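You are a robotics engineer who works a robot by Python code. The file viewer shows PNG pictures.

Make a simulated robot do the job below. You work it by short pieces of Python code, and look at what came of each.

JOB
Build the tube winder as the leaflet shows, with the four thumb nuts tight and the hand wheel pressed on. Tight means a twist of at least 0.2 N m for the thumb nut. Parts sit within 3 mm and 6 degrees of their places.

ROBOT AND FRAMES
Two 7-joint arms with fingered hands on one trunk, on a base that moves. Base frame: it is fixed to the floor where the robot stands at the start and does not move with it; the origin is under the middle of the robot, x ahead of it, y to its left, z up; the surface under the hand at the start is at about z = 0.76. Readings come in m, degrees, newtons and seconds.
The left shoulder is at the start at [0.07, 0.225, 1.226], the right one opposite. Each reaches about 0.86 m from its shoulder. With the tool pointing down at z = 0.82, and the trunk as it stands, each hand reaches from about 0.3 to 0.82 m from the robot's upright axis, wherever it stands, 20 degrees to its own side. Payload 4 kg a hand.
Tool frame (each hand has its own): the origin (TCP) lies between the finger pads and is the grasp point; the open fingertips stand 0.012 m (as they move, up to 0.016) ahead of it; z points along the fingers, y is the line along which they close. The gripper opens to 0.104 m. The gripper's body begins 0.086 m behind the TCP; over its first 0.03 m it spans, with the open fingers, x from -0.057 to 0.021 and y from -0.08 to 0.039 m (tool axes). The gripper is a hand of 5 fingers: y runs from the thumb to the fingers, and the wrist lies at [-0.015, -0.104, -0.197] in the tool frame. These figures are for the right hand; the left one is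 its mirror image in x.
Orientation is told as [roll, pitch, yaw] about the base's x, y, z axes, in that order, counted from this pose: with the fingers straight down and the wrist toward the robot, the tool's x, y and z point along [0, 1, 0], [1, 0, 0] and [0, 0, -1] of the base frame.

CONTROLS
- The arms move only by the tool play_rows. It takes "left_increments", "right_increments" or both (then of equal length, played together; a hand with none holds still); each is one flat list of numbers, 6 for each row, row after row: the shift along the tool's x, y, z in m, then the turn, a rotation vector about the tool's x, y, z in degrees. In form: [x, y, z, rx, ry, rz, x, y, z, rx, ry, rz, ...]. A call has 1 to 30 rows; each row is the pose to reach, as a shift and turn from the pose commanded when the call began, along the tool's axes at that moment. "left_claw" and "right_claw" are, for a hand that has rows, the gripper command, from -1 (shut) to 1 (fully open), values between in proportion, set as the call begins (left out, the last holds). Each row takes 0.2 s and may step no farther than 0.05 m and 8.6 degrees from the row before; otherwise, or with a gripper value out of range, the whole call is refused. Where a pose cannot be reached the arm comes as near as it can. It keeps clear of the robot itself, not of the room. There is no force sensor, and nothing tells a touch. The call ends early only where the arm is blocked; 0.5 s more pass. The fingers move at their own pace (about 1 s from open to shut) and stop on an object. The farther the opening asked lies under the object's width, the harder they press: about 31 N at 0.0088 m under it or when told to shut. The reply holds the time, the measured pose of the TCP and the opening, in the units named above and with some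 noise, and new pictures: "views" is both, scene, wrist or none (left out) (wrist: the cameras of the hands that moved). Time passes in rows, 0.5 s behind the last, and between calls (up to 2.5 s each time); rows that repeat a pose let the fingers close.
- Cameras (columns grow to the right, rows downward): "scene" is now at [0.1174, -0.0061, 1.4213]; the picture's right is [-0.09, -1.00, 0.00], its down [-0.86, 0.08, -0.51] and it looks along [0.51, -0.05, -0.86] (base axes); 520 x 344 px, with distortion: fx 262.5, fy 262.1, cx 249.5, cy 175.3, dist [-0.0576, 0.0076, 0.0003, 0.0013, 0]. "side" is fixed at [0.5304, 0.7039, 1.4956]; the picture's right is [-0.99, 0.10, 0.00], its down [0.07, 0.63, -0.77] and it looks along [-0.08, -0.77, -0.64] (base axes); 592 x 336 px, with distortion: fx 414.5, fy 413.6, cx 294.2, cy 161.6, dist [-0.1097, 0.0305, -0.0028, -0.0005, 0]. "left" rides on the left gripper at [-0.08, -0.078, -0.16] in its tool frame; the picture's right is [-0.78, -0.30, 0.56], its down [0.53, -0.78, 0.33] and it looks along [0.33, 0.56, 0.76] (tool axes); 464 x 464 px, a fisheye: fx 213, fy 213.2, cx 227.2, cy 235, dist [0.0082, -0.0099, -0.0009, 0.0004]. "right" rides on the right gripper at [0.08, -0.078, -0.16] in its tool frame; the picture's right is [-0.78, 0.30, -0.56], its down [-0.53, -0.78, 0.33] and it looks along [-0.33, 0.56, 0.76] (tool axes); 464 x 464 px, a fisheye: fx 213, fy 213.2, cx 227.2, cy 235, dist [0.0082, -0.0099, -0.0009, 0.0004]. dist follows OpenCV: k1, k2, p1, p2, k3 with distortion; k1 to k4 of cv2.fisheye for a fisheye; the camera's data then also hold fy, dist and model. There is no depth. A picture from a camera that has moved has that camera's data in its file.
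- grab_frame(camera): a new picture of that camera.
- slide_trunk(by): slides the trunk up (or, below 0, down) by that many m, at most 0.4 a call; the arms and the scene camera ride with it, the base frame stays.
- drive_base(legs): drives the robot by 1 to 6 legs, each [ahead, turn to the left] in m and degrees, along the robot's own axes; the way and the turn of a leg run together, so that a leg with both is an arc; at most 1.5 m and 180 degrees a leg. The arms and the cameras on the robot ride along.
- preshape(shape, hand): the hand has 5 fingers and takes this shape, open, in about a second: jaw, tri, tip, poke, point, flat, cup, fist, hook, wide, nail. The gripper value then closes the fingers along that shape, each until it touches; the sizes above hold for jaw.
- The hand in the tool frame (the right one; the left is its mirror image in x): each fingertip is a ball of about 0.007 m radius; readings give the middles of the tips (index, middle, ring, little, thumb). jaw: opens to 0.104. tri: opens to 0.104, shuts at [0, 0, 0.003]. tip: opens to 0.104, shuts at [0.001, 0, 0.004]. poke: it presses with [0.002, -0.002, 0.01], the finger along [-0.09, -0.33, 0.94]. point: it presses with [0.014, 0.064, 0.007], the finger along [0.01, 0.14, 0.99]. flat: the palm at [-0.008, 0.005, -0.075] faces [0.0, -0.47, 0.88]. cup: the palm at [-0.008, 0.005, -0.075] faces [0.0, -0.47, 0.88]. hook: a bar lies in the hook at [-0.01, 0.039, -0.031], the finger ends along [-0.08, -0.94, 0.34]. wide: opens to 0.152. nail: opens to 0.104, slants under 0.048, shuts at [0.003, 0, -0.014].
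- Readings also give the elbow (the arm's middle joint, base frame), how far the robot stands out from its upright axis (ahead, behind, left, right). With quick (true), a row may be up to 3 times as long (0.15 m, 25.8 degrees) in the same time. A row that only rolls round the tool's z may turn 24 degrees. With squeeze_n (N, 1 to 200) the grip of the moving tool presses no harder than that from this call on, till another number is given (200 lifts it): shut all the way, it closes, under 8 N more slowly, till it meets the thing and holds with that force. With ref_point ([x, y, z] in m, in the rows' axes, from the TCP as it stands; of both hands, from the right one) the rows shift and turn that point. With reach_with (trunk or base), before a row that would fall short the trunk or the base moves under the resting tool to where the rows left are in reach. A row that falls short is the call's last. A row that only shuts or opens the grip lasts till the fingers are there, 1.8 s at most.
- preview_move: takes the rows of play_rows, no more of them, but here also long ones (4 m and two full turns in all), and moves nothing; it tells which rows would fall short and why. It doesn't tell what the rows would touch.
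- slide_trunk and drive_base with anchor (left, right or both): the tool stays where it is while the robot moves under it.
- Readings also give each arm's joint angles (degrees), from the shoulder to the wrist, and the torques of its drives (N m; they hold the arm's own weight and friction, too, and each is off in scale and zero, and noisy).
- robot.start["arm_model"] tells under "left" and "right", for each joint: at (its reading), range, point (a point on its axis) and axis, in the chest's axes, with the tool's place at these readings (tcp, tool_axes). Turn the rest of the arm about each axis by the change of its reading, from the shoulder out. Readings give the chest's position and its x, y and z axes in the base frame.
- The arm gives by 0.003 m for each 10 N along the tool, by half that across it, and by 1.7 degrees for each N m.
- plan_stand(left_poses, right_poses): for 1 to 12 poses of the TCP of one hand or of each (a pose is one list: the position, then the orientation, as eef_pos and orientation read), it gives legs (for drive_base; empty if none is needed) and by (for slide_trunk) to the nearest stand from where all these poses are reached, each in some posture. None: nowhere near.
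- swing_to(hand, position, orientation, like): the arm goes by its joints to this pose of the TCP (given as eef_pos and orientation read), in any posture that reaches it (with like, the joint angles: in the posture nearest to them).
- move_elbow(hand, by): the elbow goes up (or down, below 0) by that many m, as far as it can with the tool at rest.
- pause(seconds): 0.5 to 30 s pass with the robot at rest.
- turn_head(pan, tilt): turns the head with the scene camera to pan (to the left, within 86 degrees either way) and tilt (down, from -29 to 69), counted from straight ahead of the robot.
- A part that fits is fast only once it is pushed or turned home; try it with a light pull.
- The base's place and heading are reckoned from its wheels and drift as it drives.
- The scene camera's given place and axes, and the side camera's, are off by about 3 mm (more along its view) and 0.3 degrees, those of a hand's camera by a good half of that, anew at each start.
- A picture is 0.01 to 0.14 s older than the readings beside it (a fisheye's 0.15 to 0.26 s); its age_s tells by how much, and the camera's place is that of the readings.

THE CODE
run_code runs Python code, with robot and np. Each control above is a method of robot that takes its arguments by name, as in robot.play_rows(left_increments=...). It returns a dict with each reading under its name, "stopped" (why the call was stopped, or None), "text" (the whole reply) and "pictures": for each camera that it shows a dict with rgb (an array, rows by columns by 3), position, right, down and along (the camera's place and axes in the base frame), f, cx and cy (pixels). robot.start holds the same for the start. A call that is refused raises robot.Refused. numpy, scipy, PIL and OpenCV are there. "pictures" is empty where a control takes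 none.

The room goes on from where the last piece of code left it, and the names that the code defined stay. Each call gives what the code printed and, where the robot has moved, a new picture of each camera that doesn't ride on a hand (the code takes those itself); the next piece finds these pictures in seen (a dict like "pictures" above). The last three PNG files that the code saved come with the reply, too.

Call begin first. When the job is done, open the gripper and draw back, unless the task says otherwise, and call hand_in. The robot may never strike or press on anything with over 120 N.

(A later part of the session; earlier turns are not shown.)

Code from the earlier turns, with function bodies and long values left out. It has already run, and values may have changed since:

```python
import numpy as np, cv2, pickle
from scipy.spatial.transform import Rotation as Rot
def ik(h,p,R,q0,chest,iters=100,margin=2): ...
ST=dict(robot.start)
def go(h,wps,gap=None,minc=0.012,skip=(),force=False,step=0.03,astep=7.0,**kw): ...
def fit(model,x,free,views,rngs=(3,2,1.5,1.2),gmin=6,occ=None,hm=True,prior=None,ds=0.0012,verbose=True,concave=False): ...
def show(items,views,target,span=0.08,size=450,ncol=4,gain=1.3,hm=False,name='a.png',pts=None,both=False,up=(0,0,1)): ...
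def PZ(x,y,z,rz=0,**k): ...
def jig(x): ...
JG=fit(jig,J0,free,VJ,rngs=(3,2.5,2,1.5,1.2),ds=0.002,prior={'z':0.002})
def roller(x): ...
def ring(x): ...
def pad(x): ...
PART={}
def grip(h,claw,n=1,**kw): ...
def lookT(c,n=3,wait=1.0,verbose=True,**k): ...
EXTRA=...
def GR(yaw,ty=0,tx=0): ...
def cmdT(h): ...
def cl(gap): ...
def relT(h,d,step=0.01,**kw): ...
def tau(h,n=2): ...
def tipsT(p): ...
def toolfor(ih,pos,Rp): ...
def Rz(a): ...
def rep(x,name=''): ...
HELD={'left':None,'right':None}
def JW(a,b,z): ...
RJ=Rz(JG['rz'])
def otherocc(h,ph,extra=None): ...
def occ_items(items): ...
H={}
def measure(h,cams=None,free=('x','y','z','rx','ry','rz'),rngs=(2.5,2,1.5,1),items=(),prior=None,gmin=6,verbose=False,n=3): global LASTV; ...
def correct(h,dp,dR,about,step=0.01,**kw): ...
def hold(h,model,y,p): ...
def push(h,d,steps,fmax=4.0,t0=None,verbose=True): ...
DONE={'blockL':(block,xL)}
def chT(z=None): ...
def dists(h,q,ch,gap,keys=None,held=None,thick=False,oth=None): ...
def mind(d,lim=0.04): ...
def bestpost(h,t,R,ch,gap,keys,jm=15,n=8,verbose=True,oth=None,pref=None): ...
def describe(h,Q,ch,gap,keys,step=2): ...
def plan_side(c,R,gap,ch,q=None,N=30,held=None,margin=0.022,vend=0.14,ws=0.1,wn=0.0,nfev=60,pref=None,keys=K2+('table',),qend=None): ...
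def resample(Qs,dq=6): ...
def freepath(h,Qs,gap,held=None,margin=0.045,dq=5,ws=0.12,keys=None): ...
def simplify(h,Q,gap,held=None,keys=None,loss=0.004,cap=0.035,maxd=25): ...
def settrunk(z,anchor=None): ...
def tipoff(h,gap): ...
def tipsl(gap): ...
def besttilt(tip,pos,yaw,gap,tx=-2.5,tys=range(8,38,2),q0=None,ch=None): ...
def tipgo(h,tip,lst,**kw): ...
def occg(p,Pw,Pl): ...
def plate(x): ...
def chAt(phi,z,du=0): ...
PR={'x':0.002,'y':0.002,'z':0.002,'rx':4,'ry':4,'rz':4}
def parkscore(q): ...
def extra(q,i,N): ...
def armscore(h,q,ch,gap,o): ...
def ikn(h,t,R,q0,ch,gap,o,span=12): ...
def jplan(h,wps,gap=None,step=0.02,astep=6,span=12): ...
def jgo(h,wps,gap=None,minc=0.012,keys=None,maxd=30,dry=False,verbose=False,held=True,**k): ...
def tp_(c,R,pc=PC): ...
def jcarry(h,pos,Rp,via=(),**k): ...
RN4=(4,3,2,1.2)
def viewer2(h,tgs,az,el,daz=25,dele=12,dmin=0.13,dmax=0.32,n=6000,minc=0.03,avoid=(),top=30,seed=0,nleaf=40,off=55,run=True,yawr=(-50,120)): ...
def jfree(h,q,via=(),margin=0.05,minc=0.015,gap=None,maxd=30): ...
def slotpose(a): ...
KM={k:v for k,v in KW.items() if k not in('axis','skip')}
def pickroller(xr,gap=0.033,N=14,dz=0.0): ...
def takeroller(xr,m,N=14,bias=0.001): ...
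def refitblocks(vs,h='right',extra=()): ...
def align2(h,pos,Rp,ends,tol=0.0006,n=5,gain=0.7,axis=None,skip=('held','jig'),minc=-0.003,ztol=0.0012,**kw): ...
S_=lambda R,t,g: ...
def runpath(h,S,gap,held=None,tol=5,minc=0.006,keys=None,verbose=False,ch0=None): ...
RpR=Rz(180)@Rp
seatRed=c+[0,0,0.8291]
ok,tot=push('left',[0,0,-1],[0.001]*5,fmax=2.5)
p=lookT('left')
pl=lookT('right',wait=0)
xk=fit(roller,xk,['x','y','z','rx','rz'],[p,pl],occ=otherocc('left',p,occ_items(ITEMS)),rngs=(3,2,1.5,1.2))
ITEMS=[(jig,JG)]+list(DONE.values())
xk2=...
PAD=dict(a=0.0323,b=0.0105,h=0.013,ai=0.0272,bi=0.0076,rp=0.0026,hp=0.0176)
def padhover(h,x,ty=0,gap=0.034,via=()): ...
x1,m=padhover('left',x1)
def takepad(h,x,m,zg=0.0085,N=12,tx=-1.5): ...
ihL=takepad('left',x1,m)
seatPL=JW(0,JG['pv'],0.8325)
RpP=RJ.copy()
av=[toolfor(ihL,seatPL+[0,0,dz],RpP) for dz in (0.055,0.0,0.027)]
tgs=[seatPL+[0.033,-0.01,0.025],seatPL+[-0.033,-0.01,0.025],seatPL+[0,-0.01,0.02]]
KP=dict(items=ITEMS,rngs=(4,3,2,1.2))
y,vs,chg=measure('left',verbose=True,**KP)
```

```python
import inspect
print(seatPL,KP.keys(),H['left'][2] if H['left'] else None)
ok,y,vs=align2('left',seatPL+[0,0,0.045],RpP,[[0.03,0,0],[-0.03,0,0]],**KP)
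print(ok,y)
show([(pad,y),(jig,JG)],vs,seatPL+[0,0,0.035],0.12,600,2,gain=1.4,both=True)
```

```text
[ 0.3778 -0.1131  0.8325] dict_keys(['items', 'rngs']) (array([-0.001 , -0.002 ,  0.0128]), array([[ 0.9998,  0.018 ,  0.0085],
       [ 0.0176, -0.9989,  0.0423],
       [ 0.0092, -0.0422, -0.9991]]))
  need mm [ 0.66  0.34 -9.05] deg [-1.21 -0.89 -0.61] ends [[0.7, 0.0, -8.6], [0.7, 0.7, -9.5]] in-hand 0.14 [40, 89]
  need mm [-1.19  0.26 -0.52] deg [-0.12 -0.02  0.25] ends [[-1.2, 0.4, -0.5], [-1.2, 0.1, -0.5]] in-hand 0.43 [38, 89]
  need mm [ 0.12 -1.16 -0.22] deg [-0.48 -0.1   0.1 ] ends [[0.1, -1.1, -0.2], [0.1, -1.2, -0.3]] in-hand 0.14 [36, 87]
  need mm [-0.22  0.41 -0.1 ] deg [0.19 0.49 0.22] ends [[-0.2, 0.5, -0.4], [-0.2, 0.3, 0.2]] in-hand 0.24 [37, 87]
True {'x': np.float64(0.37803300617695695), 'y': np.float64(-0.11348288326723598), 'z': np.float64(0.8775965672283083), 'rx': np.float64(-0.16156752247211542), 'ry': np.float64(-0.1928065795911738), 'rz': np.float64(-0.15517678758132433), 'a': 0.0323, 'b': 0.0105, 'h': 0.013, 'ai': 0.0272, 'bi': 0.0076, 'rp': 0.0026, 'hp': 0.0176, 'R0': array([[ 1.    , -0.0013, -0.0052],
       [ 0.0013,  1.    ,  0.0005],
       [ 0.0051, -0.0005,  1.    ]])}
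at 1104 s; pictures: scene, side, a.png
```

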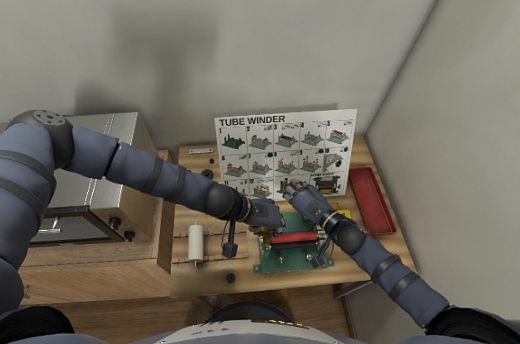

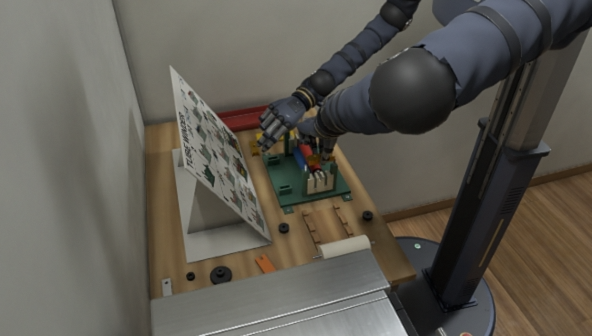

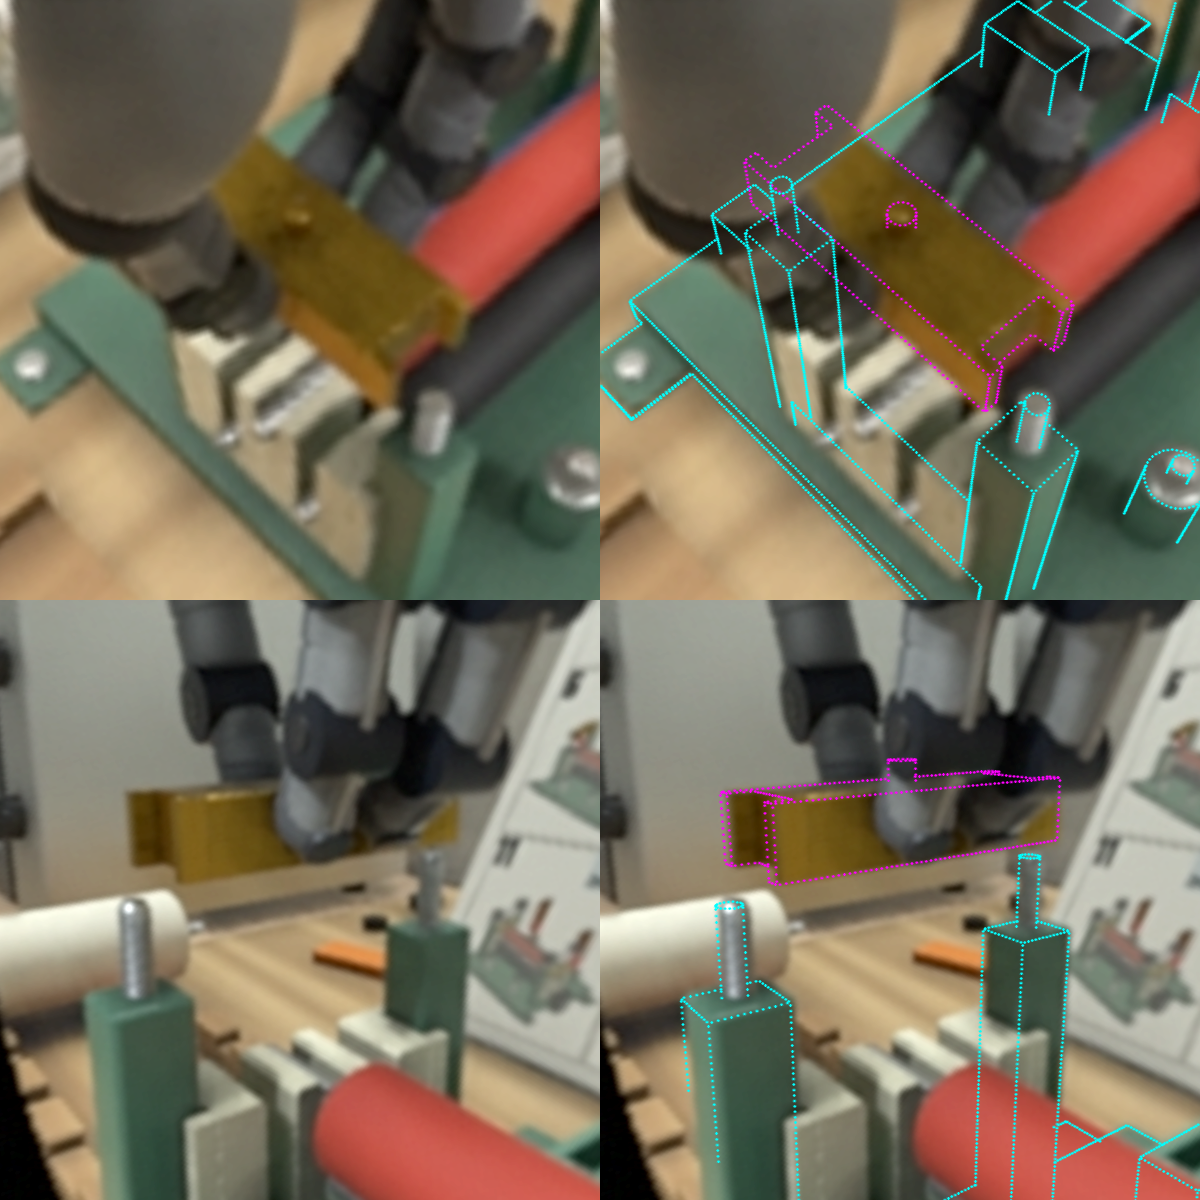

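```python
print(push('left',[0,0,-1],[0.005,0.005,0.005,0.0045],fmax=4))
ok,y,vs=align2('left',seatPL+[0,0,0.0255],RpP,[[0.03,0,0],[-0.03,0,0]],**KP)
print(ok)
show([(pad,y),(jig,JG)],vs,seatPL+[0,0,0.025],0.12,600,2,gain=1.4,both=True)
```

```text
5.0 mm F [0.4 0.3 0.5] lag [1.2 0.  0.2] gap 0.0154
  10.0 mm F [0.  1.  0.9] lag [ 0.9  0.6 -0.3] gap 0.0155
  15.0 mm F [-0.2  0.4 -0.2] lag [1.  0.5 0.2] gap 0.0155
  19.5 mm F [-0.   0.5  0.8] lag [ 1.   0.9 -0.6] gap 0.0155
(True, 0.0195)
  need mm [-0.66  0.31 -0.02] deg [-0.3   0.4  -0.49] ends [[-0.7, 0.1, -0.2], [-0.7, 0.6, 0.2]] in-hand 0.26 [36, 82]
  need mm [ 0.43 -0.05  0.45] deg [-0.41 -0.66 -0.23] ends [[0.4, -0.2, 0.8], [0.4, 0.1, 0.1]] in-hand 0.66 [35, 82]
True
at 1112 s; pictures: scene, side, a.png
```

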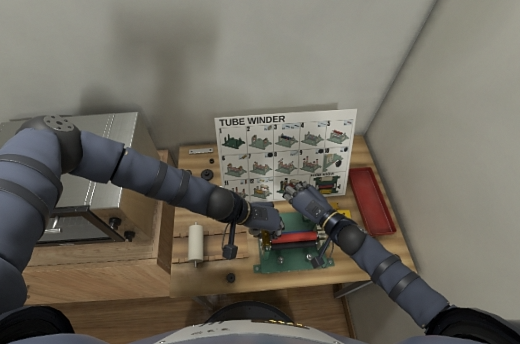

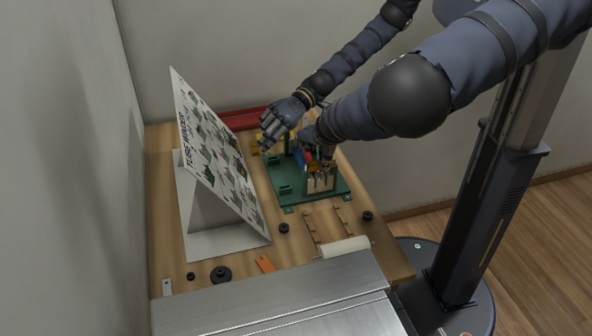

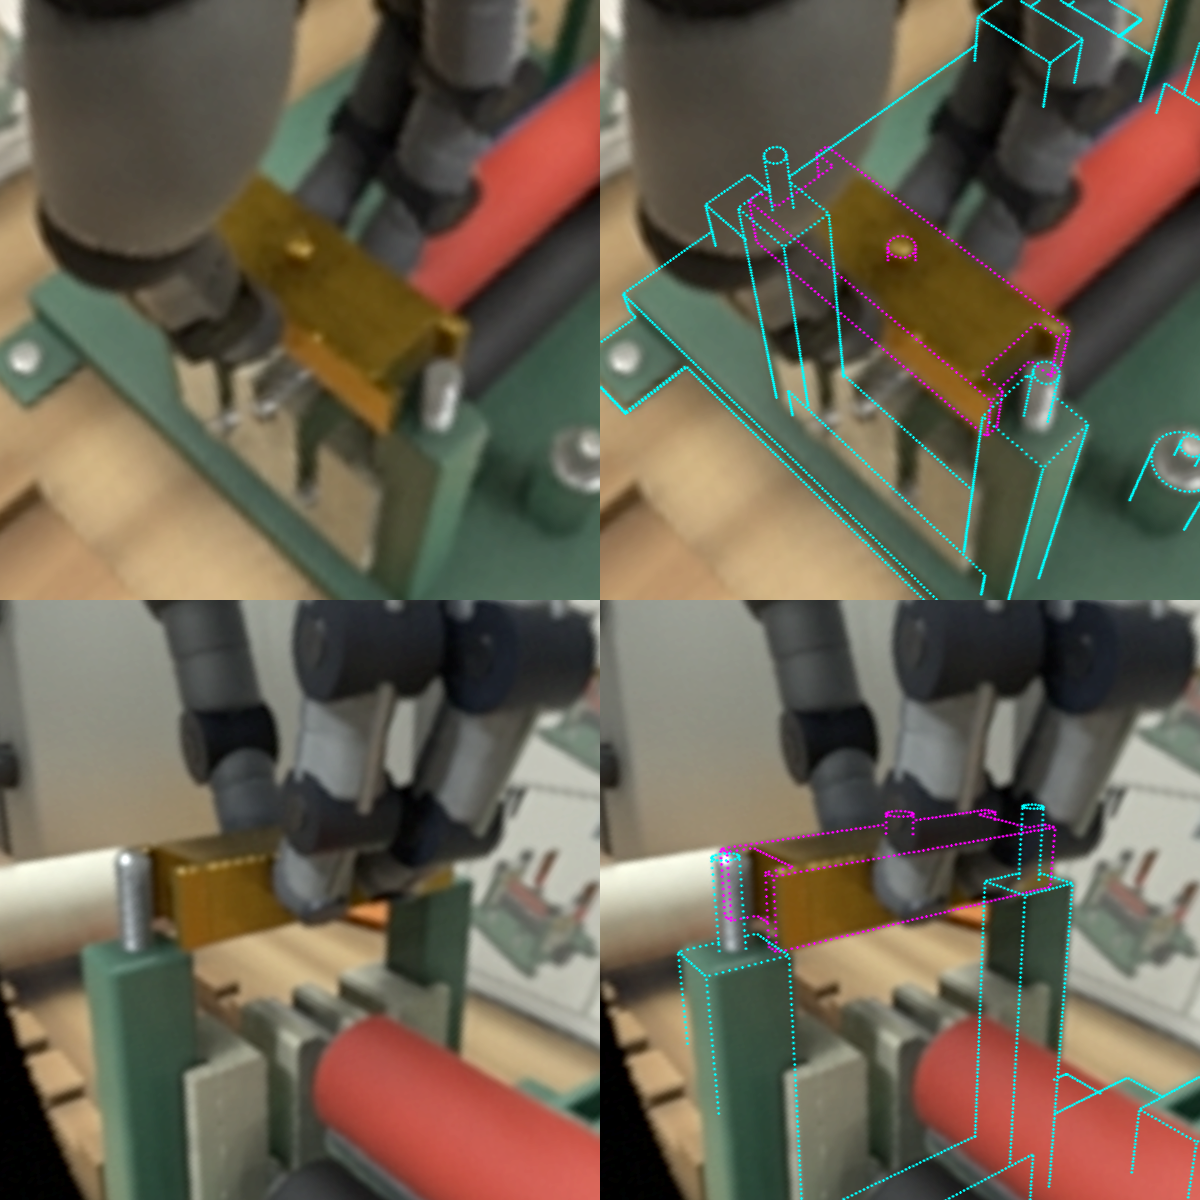

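```python
t0=tau('left',2)
print(push('left',[0,0,-1],[0.002,0.002,0.002,0.002,0.002],fmax=3.5,t0=t0))
y,vs,ch=measure('left',**KP); rep(y) if 'rep' in globals() else print(y)
show([(pad,y),(jig,JG)],vs,seatPL+[0,0,0.022],0.12,600,2,gain=1.4,both=True)
```

```text
2.0 mm F [ 0.3 -0.7 -1. ] lag [ 0.1  0.8 -0.6] gap 0.0155
  4.0 mm F [-0.1  0.3  0.5] lag [-0.1 -0.2  0.2] gap 0.0161
  6.0 mm F [0.1 0.3 0.5] lag [ 0.2  0.2 -1.1] gap 0.016
  8.0 mm F [ 0.2 -0.3 -0.7] lag [-0.4  0.  -0.4] gap 0.0145
  10.0 mm F [-0.2  0.3  0.2] lag [ 1.2  1.  -0.6] gap 0.0145
(True, 0.01)
 at [ 378.75 -113.32  847.04] rpy [ 0.92 -0.49  0.54]
at 1119 s; pictures: scene, side, a.png
```

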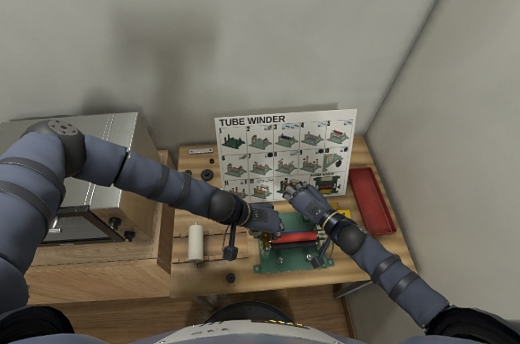

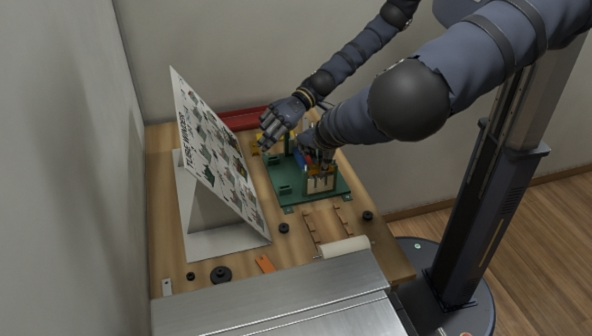

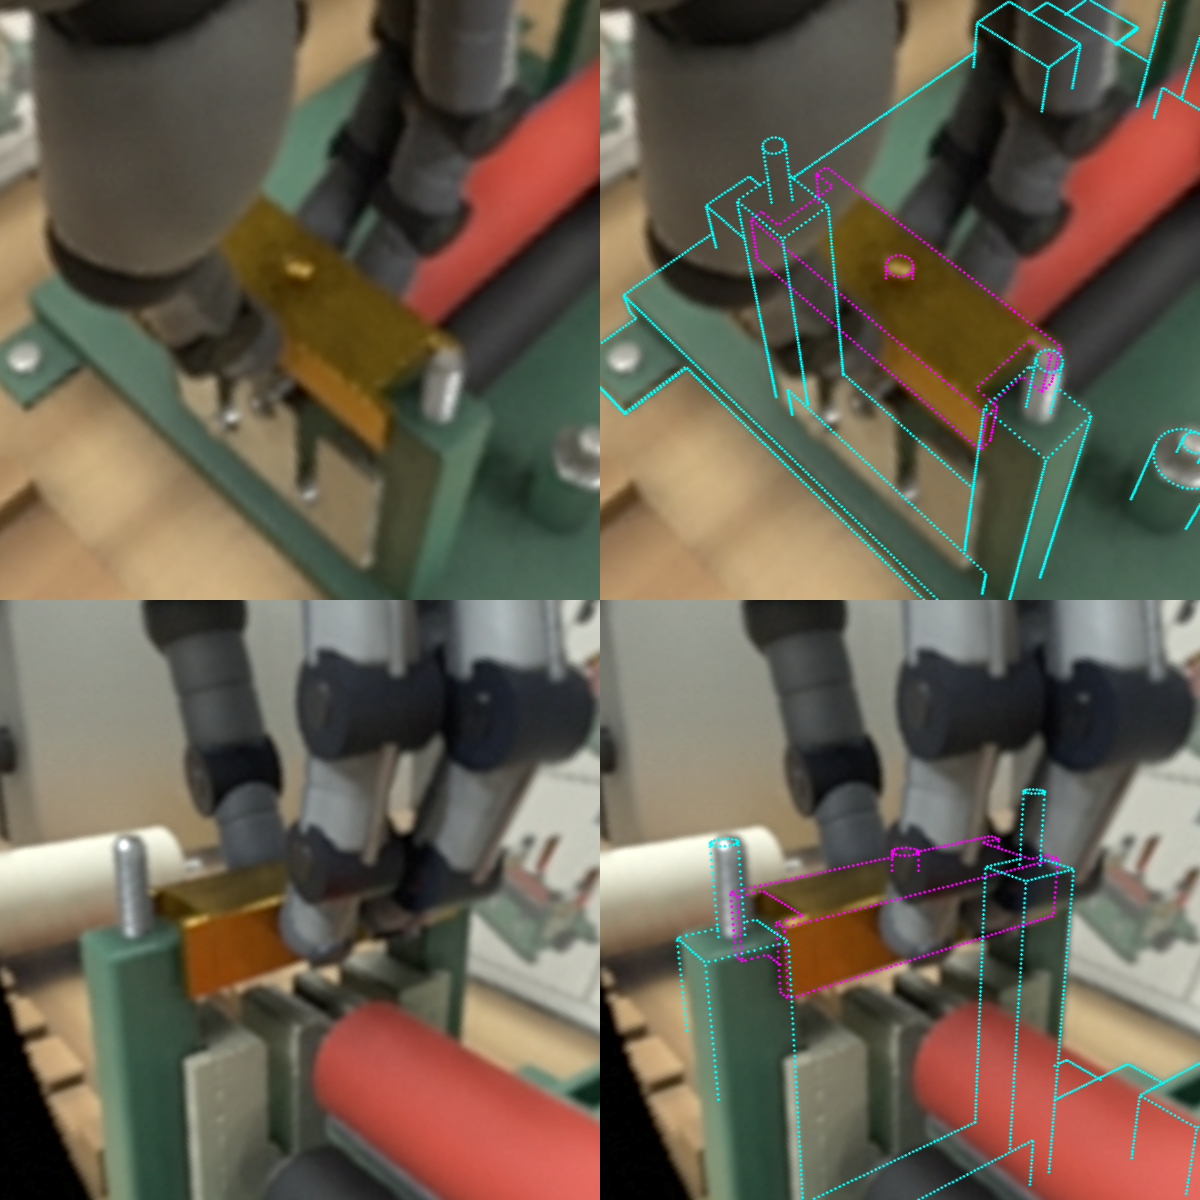

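```python
print(np.round(tipsT(vs[0])*1000,1) if vs[0].get('cam','left')=='left' else None)
print(push('left',[0,0,-1],[0.003,0.003,0.002,0.0015,0.0015,0.001],fmax=2.5,t0=t0))
y,vs,ch=measure('left',**KP); rep(y)
print(np.round(tipsT(vs[0])*1000,1))
show([(pad,y),(jig,JG)],vs,seatPL+[0,0,0.015],0.12,600,2,gain=1.4,both=True)
```

```text
[[ 371.3 -129.6  857.9]
 [ 385.9 -129.1  857.1]
 [ 403.6 -106.5  925.6]
 [ 414.3 -105.8  930.7]
 [ 378.4  -98.2  857.4]]
  3.0 mm F [ 0.6 -0.4 -0.2] lag [ 0.6  1.1 -0.3] gap 0.0145
  6.0 mm F [ 0.6 -1.4 -1.6] lag [ 1.5 -0.2 -0.5] gap 0.0144
  8.0 mm F [ 0.2 -1.3 -1.1] lag [0.8 0.2 0.6] gap 0.0144
  9.5 mm F [0.2 1.  0.5] lag [ 1.   1.6 -1.4] gap 0.0144
  11.0 mm F [ 0.3 -0.4 -1.1] lag [-0.1  0.3 -0.9] gap 0.0144
  12.0 mm F [-0.3  0.  -0.9] lag [0.7 0.6 0.7] gap 0.0144
(True, 0.012)
 at [ 378.83 -112.64  835.38] rpy [ 0.44 -0.92  1.03]
[[ 370.  -129.   845. ]
 [ 386.2 -128.5  845.5]
 [ 403.4 -106.2  913.6]
 [ 414.6 -105.2  919. ]
 [ 378.8  -97.1  844. ]]
at 1127 s; pictures: scene, side, a.png
```

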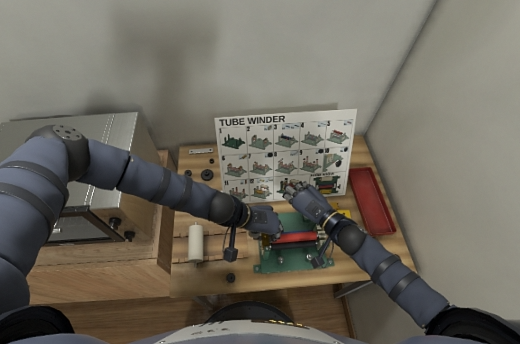

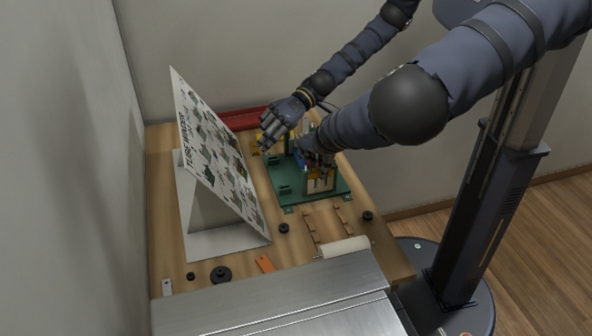

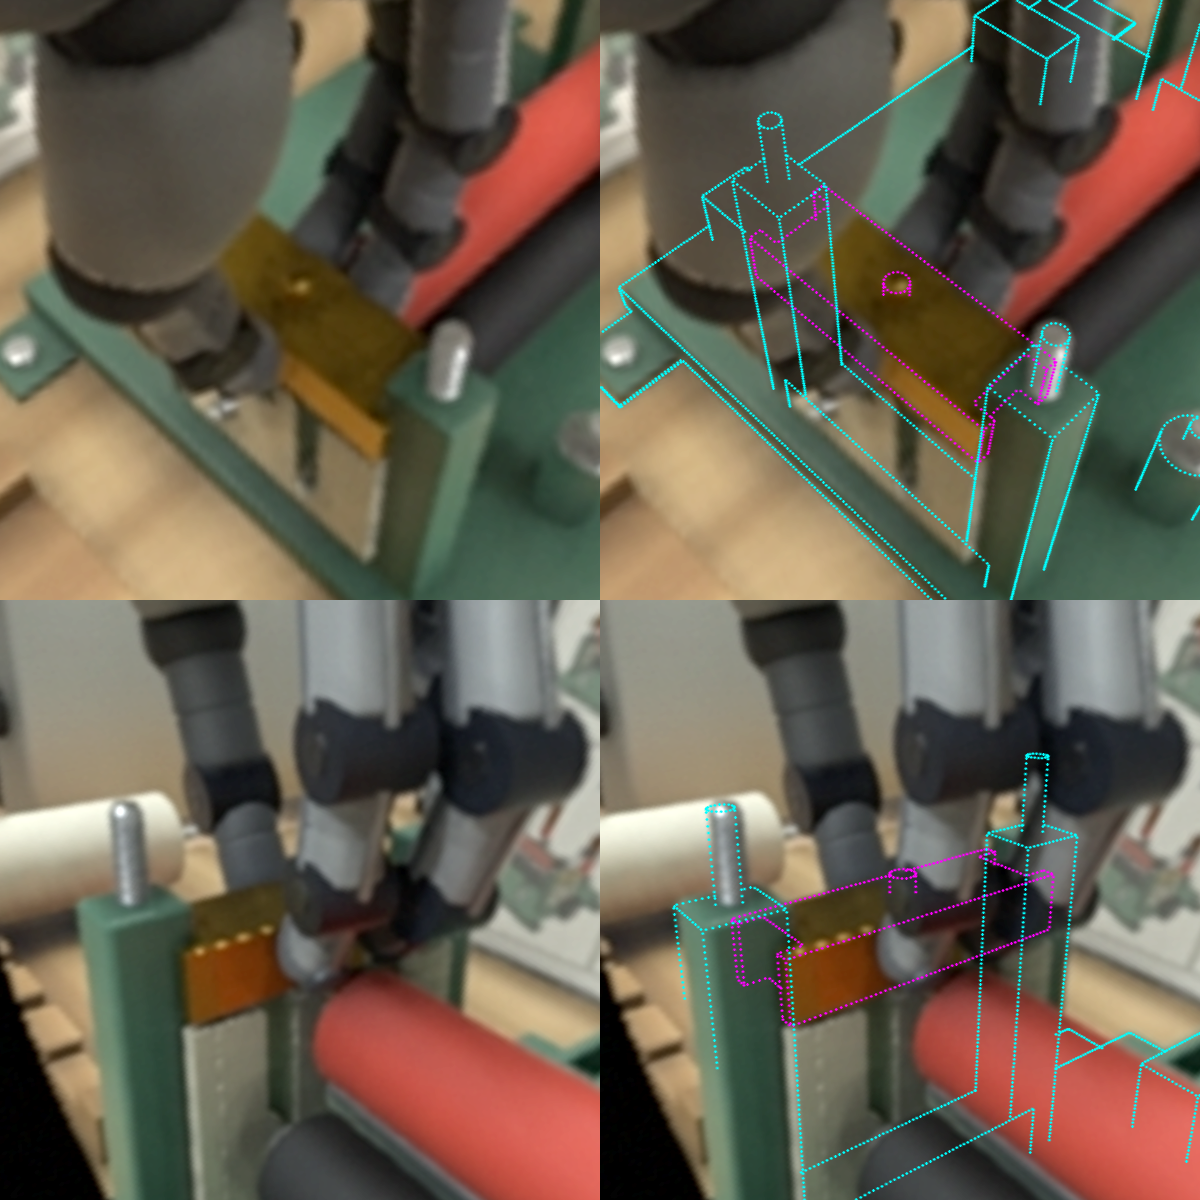

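```python
print(push('left',[0,0,-1],[0.001,0.001,0.001],fmax=2.5,t0=t0))
grip('left',cl(0.027),2)
y1,vs,ch=measure('left',**KP) if False else (None,None,None)
HELD['left']=None; Hsave=H['left']; H['left']=None
print(push('left',[0,0,1],[0.003,0.004],fmax=6))
grip('left',cl(0.034),1)
relT('left',[0,0,0.03],step=0.008,minc=-0.02,skip=('jig','rolls','black','held'),quiet=True)
vs=[lookT('left'),lookT('right')]
y=dict(y); y['z']=0.8325
y=fit(pad,y,['x','y','z','rx','ry','rz'],vs,rngs=(4,3,2,1.2),prior=PR,occ=occ_items(ITEMS)); rep(y)
show([(pad,y),(jig,JG)],vs,seatPL+[0,0,0.015],0.12,600,2,gain=1.4,both=True)
```

```text
1.0 mm F [ 0.  -0.5 -0.9] lag [ 0.3  0.5 -0. ] gap 0.0144
  2.0 mm F [ 0.  -1.8 -3.5] lag [-0.4  0.   0.4] gap 0.0144
(False, 0.002)
left pos [ 0.393  -0.0509  0.8474] ori [  0.5  -2.7 -79.9] err mm [-0.2 -0.3  0.7] deg [ 0.4  0.2 -0.1] gap 0.0269 q [67.8, 16.9, -126.4, 92.2, 34.3, -13.2, 31.7] elb [0.3623, 0.3004, 1.2389] t 1131.2
  3.0 mm F [0.  2.  2.4] lag [-0.3  0.2  0.5] gap 0.0273
  7.0 mm F [0.1 0.3 1.5] lag [ 0.1  0.8 -2.1] gap 0.0273
(True, 0.007)
left pos [ 0.3931 -0.0499  0.8516] ori [  0.6  -2.8 -79.9] err mm [-0.1  0.7 -2.1] deg [ 0.3  0.  -0.1] gap 0.0325 q [68.7, 17.2, -126.4, 93.3, 34.7, -13.7, 31.8] elb [0.363, 0.3025, 1.2439] t 1135.9
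loc left 37 med 0.047 d [-0.12  1.08 -0.57] [-0.08 -0.01  0.1 ] tool-cmd(T) mm [-0.63  0.72  0.28] [ 0.28  0.11 -0.  ]
loc right 84 med 0.049 d [0.22 0.76 0.19] [-0.04  0.01  0.06] tool-cmd(T) mm [ 0.58  1.26 -0.05] [0.05 0.02 0.16]
fit n 358 med 0.24 x=377.87(0.17) y=-112.99(0.15) z=833.77(0.09) rx=-0.35(0.45) ry=0.02(0.25) rz=-0.42(0.31)
 at [ 377.87 -112.99  833.77] rpy [ 0.56 -0.47  0.11]
at 1139 s; pictures: scene, side, a.png
```

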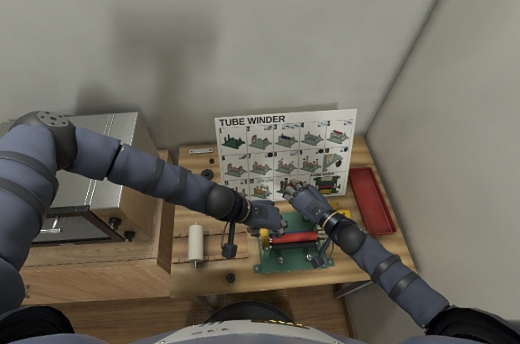

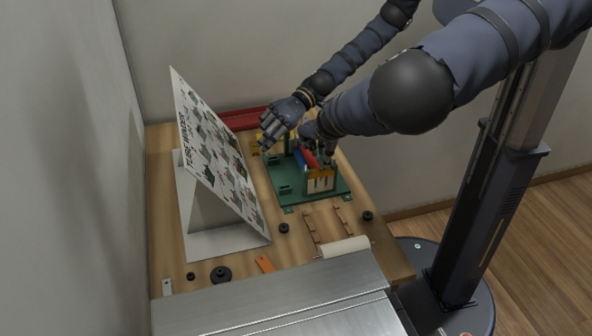

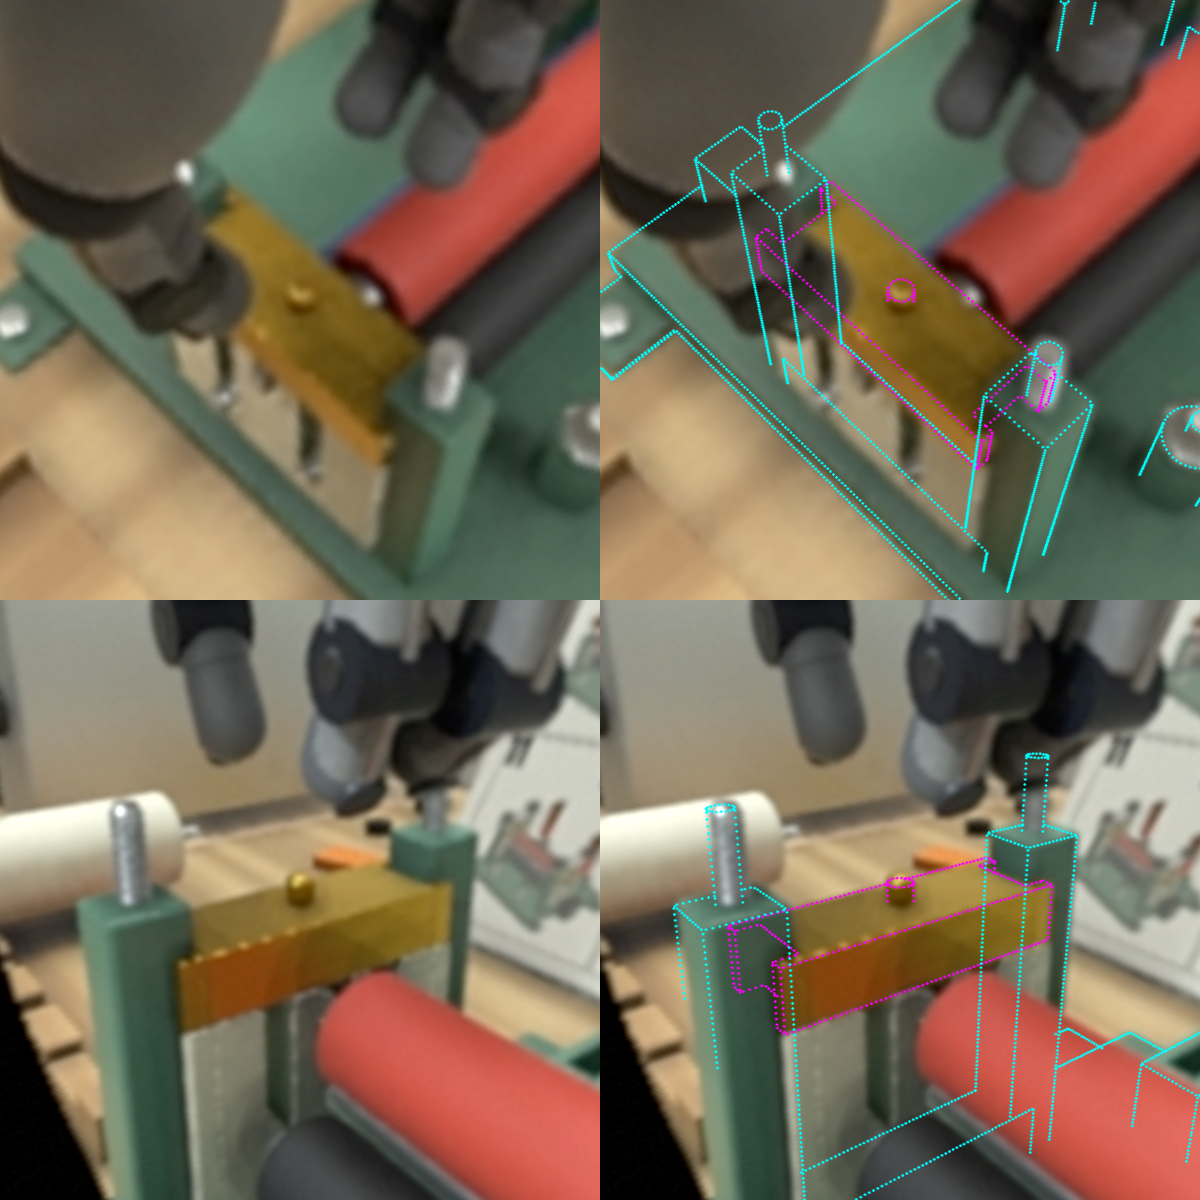

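```python
DONE['padL']=(pad,dict(y)); ITEMS=[(jig,JG)]+list(DONE.values()); KP=dict(items=ITEMS,rngs=(4,3,2,1.2))
import os,glob
print(os.getcwd(),sorted(glob.glob('*')))
print({k:v for k,v in EXTRA.items()})
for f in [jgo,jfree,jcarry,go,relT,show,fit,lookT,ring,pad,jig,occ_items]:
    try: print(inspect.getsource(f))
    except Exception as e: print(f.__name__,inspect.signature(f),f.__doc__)
```

```text
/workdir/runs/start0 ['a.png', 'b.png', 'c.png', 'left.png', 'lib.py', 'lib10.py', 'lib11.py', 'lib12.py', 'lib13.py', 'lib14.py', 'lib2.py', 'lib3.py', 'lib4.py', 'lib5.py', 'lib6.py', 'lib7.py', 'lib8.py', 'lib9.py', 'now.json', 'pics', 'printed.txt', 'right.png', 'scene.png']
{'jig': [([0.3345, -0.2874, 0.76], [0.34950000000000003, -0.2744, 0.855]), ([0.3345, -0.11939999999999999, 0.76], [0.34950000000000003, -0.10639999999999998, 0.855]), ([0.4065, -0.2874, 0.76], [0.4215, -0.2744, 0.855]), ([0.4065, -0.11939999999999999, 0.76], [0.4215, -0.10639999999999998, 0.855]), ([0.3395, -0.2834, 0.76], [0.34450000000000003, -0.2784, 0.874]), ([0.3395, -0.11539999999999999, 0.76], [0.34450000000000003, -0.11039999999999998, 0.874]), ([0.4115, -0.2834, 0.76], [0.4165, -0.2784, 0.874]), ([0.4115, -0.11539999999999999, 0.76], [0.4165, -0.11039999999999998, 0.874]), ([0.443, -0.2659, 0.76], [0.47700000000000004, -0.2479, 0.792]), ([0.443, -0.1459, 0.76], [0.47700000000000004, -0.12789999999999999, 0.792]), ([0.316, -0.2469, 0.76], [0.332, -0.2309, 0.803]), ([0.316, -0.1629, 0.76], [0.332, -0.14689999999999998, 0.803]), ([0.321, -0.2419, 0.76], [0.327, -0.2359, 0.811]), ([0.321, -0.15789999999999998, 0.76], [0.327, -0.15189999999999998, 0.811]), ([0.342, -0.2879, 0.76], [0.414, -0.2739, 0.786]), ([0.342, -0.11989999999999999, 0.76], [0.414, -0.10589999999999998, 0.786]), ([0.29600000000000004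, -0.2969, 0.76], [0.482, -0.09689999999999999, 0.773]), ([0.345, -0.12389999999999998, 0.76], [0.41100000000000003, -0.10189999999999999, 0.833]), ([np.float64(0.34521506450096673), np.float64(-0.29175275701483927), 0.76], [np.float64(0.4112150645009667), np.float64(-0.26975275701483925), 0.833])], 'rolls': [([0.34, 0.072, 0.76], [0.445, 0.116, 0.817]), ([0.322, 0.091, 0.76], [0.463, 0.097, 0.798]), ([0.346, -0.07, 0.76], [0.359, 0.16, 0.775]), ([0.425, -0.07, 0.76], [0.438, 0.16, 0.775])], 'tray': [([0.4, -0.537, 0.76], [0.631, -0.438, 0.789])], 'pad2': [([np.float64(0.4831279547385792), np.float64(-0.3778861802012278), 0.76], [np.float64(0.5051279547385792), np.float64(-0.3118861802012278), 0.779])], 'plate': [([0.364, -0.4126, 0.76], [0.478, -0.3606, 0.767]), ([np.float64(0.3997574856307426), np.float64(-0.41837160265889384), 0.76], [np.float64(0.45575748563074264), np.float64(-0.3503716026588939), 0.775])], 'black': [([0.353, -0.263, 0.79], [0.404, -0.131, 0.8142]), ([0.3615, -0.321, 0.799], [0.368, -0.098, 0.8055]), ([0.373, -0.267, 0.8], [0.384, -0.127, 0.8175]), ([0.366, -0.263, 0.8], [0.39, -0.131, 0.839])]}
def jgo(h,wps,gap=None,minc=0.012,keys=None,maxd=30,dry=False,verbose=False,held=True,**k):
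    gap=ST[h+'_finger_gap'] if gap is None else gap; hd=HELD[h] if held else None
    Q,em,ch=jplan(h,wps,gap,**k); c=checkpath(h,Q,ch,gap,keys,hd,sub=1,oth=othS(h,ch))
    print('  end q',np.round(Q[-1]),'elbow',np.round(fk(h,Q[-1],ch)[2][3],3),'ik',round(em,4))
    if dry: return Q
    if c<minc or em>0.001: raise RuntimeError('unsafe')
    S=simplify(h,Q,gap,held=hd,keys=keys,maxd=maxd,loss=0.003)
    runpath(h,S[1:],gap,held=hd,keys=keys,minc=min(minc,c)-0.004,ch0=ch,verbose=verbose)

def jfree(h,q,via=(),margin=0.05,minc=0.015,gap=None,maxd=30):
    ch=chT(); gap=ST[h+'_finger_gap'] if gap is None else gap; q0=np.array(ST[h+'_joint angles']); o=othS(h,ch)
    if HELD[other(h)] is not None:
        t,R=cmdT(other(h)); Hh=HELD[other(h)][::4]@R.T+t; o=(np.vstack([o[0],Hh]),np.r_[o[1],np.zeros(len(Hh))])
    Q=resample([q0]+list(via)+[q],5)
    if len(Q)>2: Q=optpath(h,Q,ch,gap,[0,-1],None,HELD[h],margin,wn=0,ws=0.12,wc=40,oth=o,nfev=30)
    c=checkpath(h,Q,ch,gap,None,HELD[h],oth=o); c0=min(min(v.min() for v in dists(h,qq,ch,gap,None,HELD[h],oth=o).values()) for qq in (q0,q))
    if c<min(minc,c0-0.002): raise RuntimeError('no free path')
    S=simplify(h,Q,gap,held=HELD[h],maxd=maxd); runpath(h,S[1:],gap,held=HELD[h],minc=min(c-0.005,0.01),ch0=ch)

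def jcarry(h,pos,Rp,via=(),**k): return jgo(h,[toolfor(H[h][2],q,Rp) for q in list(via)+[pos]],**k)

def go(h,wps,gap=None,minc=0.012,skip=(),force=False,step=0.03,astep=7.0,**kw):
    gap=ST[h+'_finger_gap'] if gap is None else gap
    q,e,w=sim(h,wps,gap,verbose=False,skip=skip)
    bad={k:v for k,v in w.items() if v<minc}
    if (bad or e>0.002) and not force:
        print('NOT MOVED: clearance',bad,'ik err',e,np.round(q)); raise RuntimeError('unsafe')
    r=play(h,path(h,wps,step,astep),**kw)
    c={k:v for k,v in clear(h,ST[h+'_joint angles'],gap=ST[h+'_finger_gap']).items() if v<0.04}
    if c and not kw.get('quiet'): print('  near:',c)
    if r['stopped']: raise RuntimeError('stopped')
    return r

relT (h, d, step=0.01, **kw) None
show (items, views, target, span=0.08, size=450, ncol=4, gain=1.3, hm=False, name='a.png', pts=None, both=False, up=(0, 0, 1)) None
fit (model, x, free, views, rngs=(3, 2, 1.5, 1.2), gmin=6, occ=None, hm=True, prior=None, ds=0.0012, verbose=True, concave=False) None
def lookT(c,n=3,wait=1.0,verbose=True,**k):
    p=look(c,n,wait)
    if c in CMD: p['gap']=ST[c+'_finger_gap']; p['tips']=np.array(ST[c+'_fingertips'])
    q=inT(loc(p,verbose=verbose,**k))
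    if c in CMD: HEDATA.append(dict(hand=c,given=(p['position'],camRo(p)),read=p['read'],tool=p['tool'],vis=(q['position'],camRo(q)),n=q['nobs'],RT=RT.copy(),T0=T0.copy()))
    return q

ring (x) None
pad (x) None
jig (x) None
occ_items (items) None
at 1139 s; pictures: none, as the robot has not moved
```

```python
EXTRA['jig'].append(([0.345,-0.1239,0.76],[0.411,-0.1019,0.847]))
t,R=cmdT('left')
jgo('left',[(t+[0,0,0.04],R),(t+[0,0.10,0.09],R)],minc=0.0)
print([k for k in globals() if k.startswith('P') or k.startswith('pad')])
p=lookT('right')
```

```text
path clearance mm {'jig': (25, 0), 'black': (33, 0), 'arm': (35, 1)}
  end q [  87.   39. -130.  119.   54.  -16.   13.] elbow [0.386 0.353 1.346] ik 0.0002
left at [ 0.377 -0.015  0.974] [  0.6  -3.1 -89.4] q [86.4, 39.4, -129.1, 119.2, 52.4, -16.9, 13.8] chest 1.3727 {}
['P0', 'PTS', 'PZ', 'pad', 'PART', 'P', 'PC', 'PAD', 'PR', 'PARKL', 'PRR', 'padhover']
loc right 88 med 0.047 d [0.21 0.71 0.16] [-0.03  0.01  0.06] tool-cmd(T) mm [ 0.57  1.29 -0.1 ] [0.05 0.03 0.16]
at 1141 s; pictures: scene, side
```

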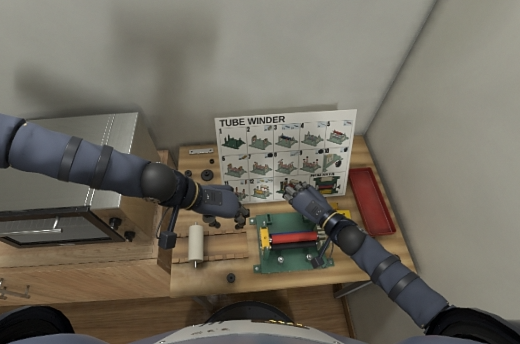

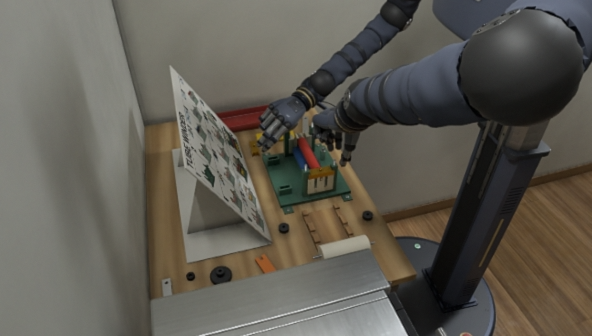

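```python
print({k:(v if not isinstance(v,tuple) else v[1]) for k,v in PART.items()} if isinstance(PART,dict) else PART)
x2=PZ(0.4941,-0.3449,0.761,87,**PAD)
c=np.array([x2['x'],x2['y'],0.769])
for ty in (0,-8):
    R=GR(-3,ty,0); t,R=tp_(c,R); ch=chT()
    q,e=ik('right',t,R,[10,30,-35,105,0,-50,20],ch,margin=6); print(e,np.round(q),mind(dists('right',q,ch,0.034)))
R=GR(-3,0,0)
Q=jgo('right',[tp_(c+[-0.02,0.05,0.17],GR(20,-10,0)),tp_(c+[0,0,0.10],R),tp_(c+[0,0,0.03],R)],gap=0.034,dry=True,step=0.03,astep=8)
```

```text
{'black': {'x': np.float64(0.391428699419688), 'y': np.float64(0.1391141005389575), 'z': np.float64(0.7828178600050859), 'rx': 0.0, 'ry': 0.0, 'rz': np.float64(0.4901761281270046), 'r': np.float64(0.011448336379180088), 'hl': np.float64(0.06552215010500778), 'rc': np.float64(0.0038834326930428506), 'hc': np.float64(0.0723391123696237), 'rj': np.float64(0.0016016310082431332), 'j1': np.float64(0.12337650776642324), 'j0': np.float64(0.09723523112376271)}, 'blue': {'x': np.float64(0.3916615668539428), 'y': np.float64(0.09413511968649069), 'z': np.float64(0.782982023632781), 'rx': 0.0, 'ry': 0.0, 'rz': np.float64(0.3356674290231075), 'r': np.float64(0.011812521381655009), 'hl': np.float64(0.06537442878166674), 'rc': np.float64(0.003918087738247188), 'hc': np.float64(0.07108934260223972), 'rj': np.float64(0.0012407485521963846), 'j1': np.float64(0.09855288858619332), 'j0': np.float64(0.0974982773599734)}, 'red': {'x': np.float64(0.39193234543041944), 'y': np.float64(0.04929012507069529), 'z': np.float64(0.7829027110264147), 'rx': 0.0, 'ry': 0.0, 'rz': np.float64(0.24274835628365593), 'r': np.float64(0.011810405004925759), 'hl': np.float64(0.06516659223828321), 'rc': np.float64(0.003473644682404068), 'hc': np.float64(0.07148789626196508), 'rj': np.float64(0.0013488102147409123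), 'j1': np.float64(0.09810933432081569), 'j0': np.float64(0.09765528715950698)}, 'rod': {'x': np.float64(0.39171034232331325), 'y': np.float64(0.009565981212998587), 'z': np.float64(0.7774700261187796), 'rx': 0.0, 'ry': 0.0, 'rz': np.float64(0.3730505179825795), 'r': np.float64(0.0036065281170622764), 'hl': np.float64(0.0693899651247961)}, 'paper': {'x': np.float64(0.3923004941775792), 'y': np.float64(0.09214891122967606), 'z': 0.795, 'rx': 0.0, 'ry': 0.0, 'rz': np.float64(0.4146184930405893), 'r': np.float64(0.021948371293901085), 'hl': np.float64(0.0518441399249513), 'rj': 0.0028, 'j0': np.float64(0.06965478957963374), 'j1': np.float64(0.07011347901165654)}, 'nut1': {'x': np.float64(0.2904832148188391), 'y': np.float64(-0.007937091472855845), 'z': np.float64(0.764348301629295), 'rx': 0.0, 'ry': 0.0, 'rz': 0.0, 'r': np.float64(0.012673131762868687), 'h': np.float64(0.009272434473197552), 'ri': np.float64(0.0029549448281800516)}, 'nut2': {'x': np.float64(0.49289536713106735), 'y': np.float64(-0.02647189443638911), 'z': np.float64(0.7646738869418889), 'rx': 0.0, 'ry': 0.0, 'rz': 0.0, 'r': np.float64(0.012600292187076676), 'h': np.float64(0.009054107144196796), 'ri': np.float64(0.002878849157985003)}, 'blockA': {'x': np.float64(0.4023777173528584), 'y': np.float64(-0.19556332056767367), 'z': 0.7708, 'rx': 0.0, 'ry': 0.0, 'rz': np.float64(-0.21656913341837644), 'a': 0.03250773356560311, 'b': 0.01053798564248616, 'h': 0.044104315238059535, 'ai': 0.027471428957356655, 'bi': 0.007548563286477899, 'su': 0.013592909741078091, 'sw': 0.0034051408076854355, 'z1': 0.008431839557624898, 'z2': 0.03128770876774283}, 'wheel': {'x': np.float64(0.6543572317217186), 'y': np.float64(0.06327093866646517), 'z': 0.761, 'rx': 0.0, 'ry': 0.0, 'rz': 0.0, 'r': np.float64(0.022866085104533956), 'h':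 np.float64(0.007604786710766249), 'rh': np.float64(0.008020153578670045), 'hh': np.float64(0.02094322181165274), 'ri': np.float64(0.0033665616439361506)}, 'buf1': {'x': np.float64(0.7144300190978837), 'y': np.float64(0.046364144912387814), 'z': 0.761, 'rx': 0.0, 'ry': 0.0, 'rz': 0.0, 'r': np.float64(0.008436852887886674), 'h': np.float64(0.00849407046090605), 'ri': np.float64(0.003611859153315102)}, 'buf2': {'x': np.float64(0.608785130064064), 'y': np.float64(0.12459367331099812), 'z': 0.761, 'rx': 0.0, 'ry': 0.0, 'rz': 0.0, 'r': np.float64(0.00854652781085709), 'h': np.float64(0.008543618812483934), 'ri': np.float64(0.0036561078589291535)}, 'bar1': {'x': np.float64(0.7663145692366199), 'y': np.float64(0.08789049808088056), 'z': 0.761, 'rx': 0.0, 'ry': 0.0, 'rz': np.float64(90.89677931432354), 'a': np.float64(0.046016707009990644), 'b': np.float64(0.009646857395621097), 'h': np.float64(0.0055509529006888365), 'd': np.float64(0.036324742138511786), 'ri': np.float64(0.0031278116437185575)}, 'nut3': {'x': np.float64(0.6670732977138822), 'y': np.float64(0.13225457684544134), 'z': 0.761, 'rx': 0.0, 'ry': 0.0, 'rz': 0.0, 'r': 0.0125, 'h': 0.01, 'ri': 0.003}, 'fork1': {'x': np.float64(0.555350543947066), 'y': np.float64(0.06777236521591515), 'z': 0.761, 'rx': 0.0, 'ry': 0.0, 'rz': np.float64(-74.00467728298194), 'a': 0.03274013757249338, 'b': 0.011972578438949893, 'h': 0.006847304385394081, 'nd': 0.010526422267426491, 'nw': 0.0033969673069369883}, 'pad1': {'x': np.float64(0.4615395385696482), 'y': np.float64(-0.1975385559596095), 'z': 0.773, 'rx': 0.0, 'ry': 0.0, 'rz': np.float64(90.06209046595721), 'a': 0.0317314432893366, 'b': 0.010699354210531913, 'h': 0.012927554438656496, 'ai': 0.026663499702089494, 'bi': 0.007865655023781464, 'rp': 0.002660235198706075, 'hp': 0.01765436147218024},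 'blockB': {'x': np.float64(0.769960747724694), 'y': np.float64(-0.4121358698993172), 'z': 0.761, 'rx': 0.0, 'ry': 0.0, 'rz': np.float64(87.08696363248988), 'a': 0.0328, 'b': 0.010620509668064538, 'h': 0.047, 'ai': 0.02754620426728708, 'bi': 0.0075, 'su': 0.013534325251843535, 'sw': 0.0033, 'z1': 0.012, 'z2': 0.035}, 'pad2': {'x': np.float64(0.49412795473857923), 'y': np.float64(-0.3448861802012278), 'z': 0.761, 'rx': 0.0, 'ry': 0.0, 'rz': np.float64(87.17098279668609), 'a': 0.032318367720035636, 'b': 0.010289185364838626, 'h': 0.013113337423373362, 'ai': 0.026663499702089494, 'bi': 0.007865655023781464, 'rp': 0.002660235198706075, 'hp': 0.01765436147218024}, 'plate': {'x': np.float64(0.42355932153358355), 'y': np.float64(-0.38532930482101624), 'z': 0.761, 'rx': 0.0, 'ry': 0.0, 'rz': np.float64(-4.382826486949786), 'a': 0.05602703862354709, 'b': 0.021146993479823944, 'h': 0.004708008344713635, 'd': 0.041967398108336905, 'ri': 0.004336410529410637, 'e': 4.21875e-05}, 'bar2': {'x': np.float64(0.3165536050982856), 'y': np.float64(-0.41887418229788775), 'z': 0.761, 'rx': 0.0, 'ry': 0.0, 'rz': np.float64(72.22844075801167), 'a': np.float64(0.046016707009990644), 'b': np.float64(0.009646857395621097), 'h': np.float64(0.0055509529006888365), 'd': np.float64(0.036324742138511786), 'ri': np.float64(0.0031278116437185575)}, 'nut4': {'x': np.float64(0.3006175594099641), 'y': np.float64(-0.5149347019315218), 'z': 0.761, 'rx': 0.0, 'ry': 0.0, 'rz': 0.0, 'r': 0.0125, 'h': 0.01, 'ri': 0.003}, 'fork2': {'x': np.float64(0.4277574856307426), 'y': np.float64(-0.38437160265889386), 'z': 0.7657080083447136, 'rx': 0.0, 'ry': 0.0, 'rz': np.float64(55.668289007446255), 'a': 0.03274013757249338, 'b': 0.011972578438949893, 'h': 0.006847304385394081, 'nd': 0.010526422267426491, 'nw': 0.0033969673069369883}}
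7.530550526078372e-05 [  6.  28. -29.  78.  11. -38.  29.] {'table': 1, 'leaf': 4, 'gus': 4, 'jig': 39, 'pad2': 6, 'plate': 6}
2.3368289211799532e-05 [  6.  25. -28.  79.  -1. -43.  31.] {'table': -1, 'leaf': 3, 'gus': 3, 'jig': 36, 'pad2': 6, 'plate': 7}
path clearance mm {'table': (31, 13), 'leaf': (19, 13), 'gus': (19, 13), 'jig': (37, 0), 'pad2': (16, 13), 'plate': (22, 13)}
  end q [  1.  21. -14.  85.  12. -45.  14.] elbow [ 0.086 -0.383  1.063] ik 0.0001
at 1141 s; pictures: none, as the robot has not moved
```

```python
x2=dict(PART['pad2']); x2.update(PAD)
x2,m=padhover('right',x2,ty=0,gap=0.033,via=[tp_(c+[-0.02,0.05,0.17],GR(20,-10,0))])
print(np.round(m*1000,1))
```

```text
Traceback (most recent call last):
  File "code217", line 1, in <module>
    x2=dict(PART['pad2']); x2.update(PAD)
TypeError: cannot convert dictionary update sequence element #0 to a sequence
at 1141 s; pictures: none, as the robot has not moved
```

```python
x2=dict(PART['pad2'][1]); x2.update(PAD)
x2,m=padhover('right',x2,ty=0,gap=0.033,via=[tp_(c+[-0.02,0.05,0.17],GR(20,-10,0))])
print(np.round(m*1000,1))
```

```text
path clearance mm {'table': (31, 13), 'leaf': (19, 13), 'gus': (19, 13), 'jig': (37, 0), 'pad2': (16, 13), 'plate': (22, 13)}
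  end q [  1.  21. -14.  85.  13. -45.  13.] elbow [ 0.086 -0.383  1.063] ik 0.0001
right at [ 0.494 -0.345  0.803] [-0.  -0.  -2.8] q [1.4, 21.1, -14.1, 85.3, 13.4, -45.5, 13.2] chest 1.372 {'leaf': 21, 'gus': 21, 'pad2': 17, 'plate': 24}
loc right 81 med 0.055 d [-0.4   0.92  0.95] [-0.06 -0.03 -0.04] tool-cmd(T) mm [0.44 1.21 0.67] [ 0.16 -0.02  0.13]
[[ 518.7 -336.   798.6]
 [ 517.2 -353.3  798.7]
 [ 470.7 -342.4  801.5]]
fit n 214 med 0.29 x=494.03(0.16) y=-344.93(0.22) rz=88.26(0.42)
[ 494.3 -343.6  800. ]
at 1148 s; pictures: scene, side, a.png
```

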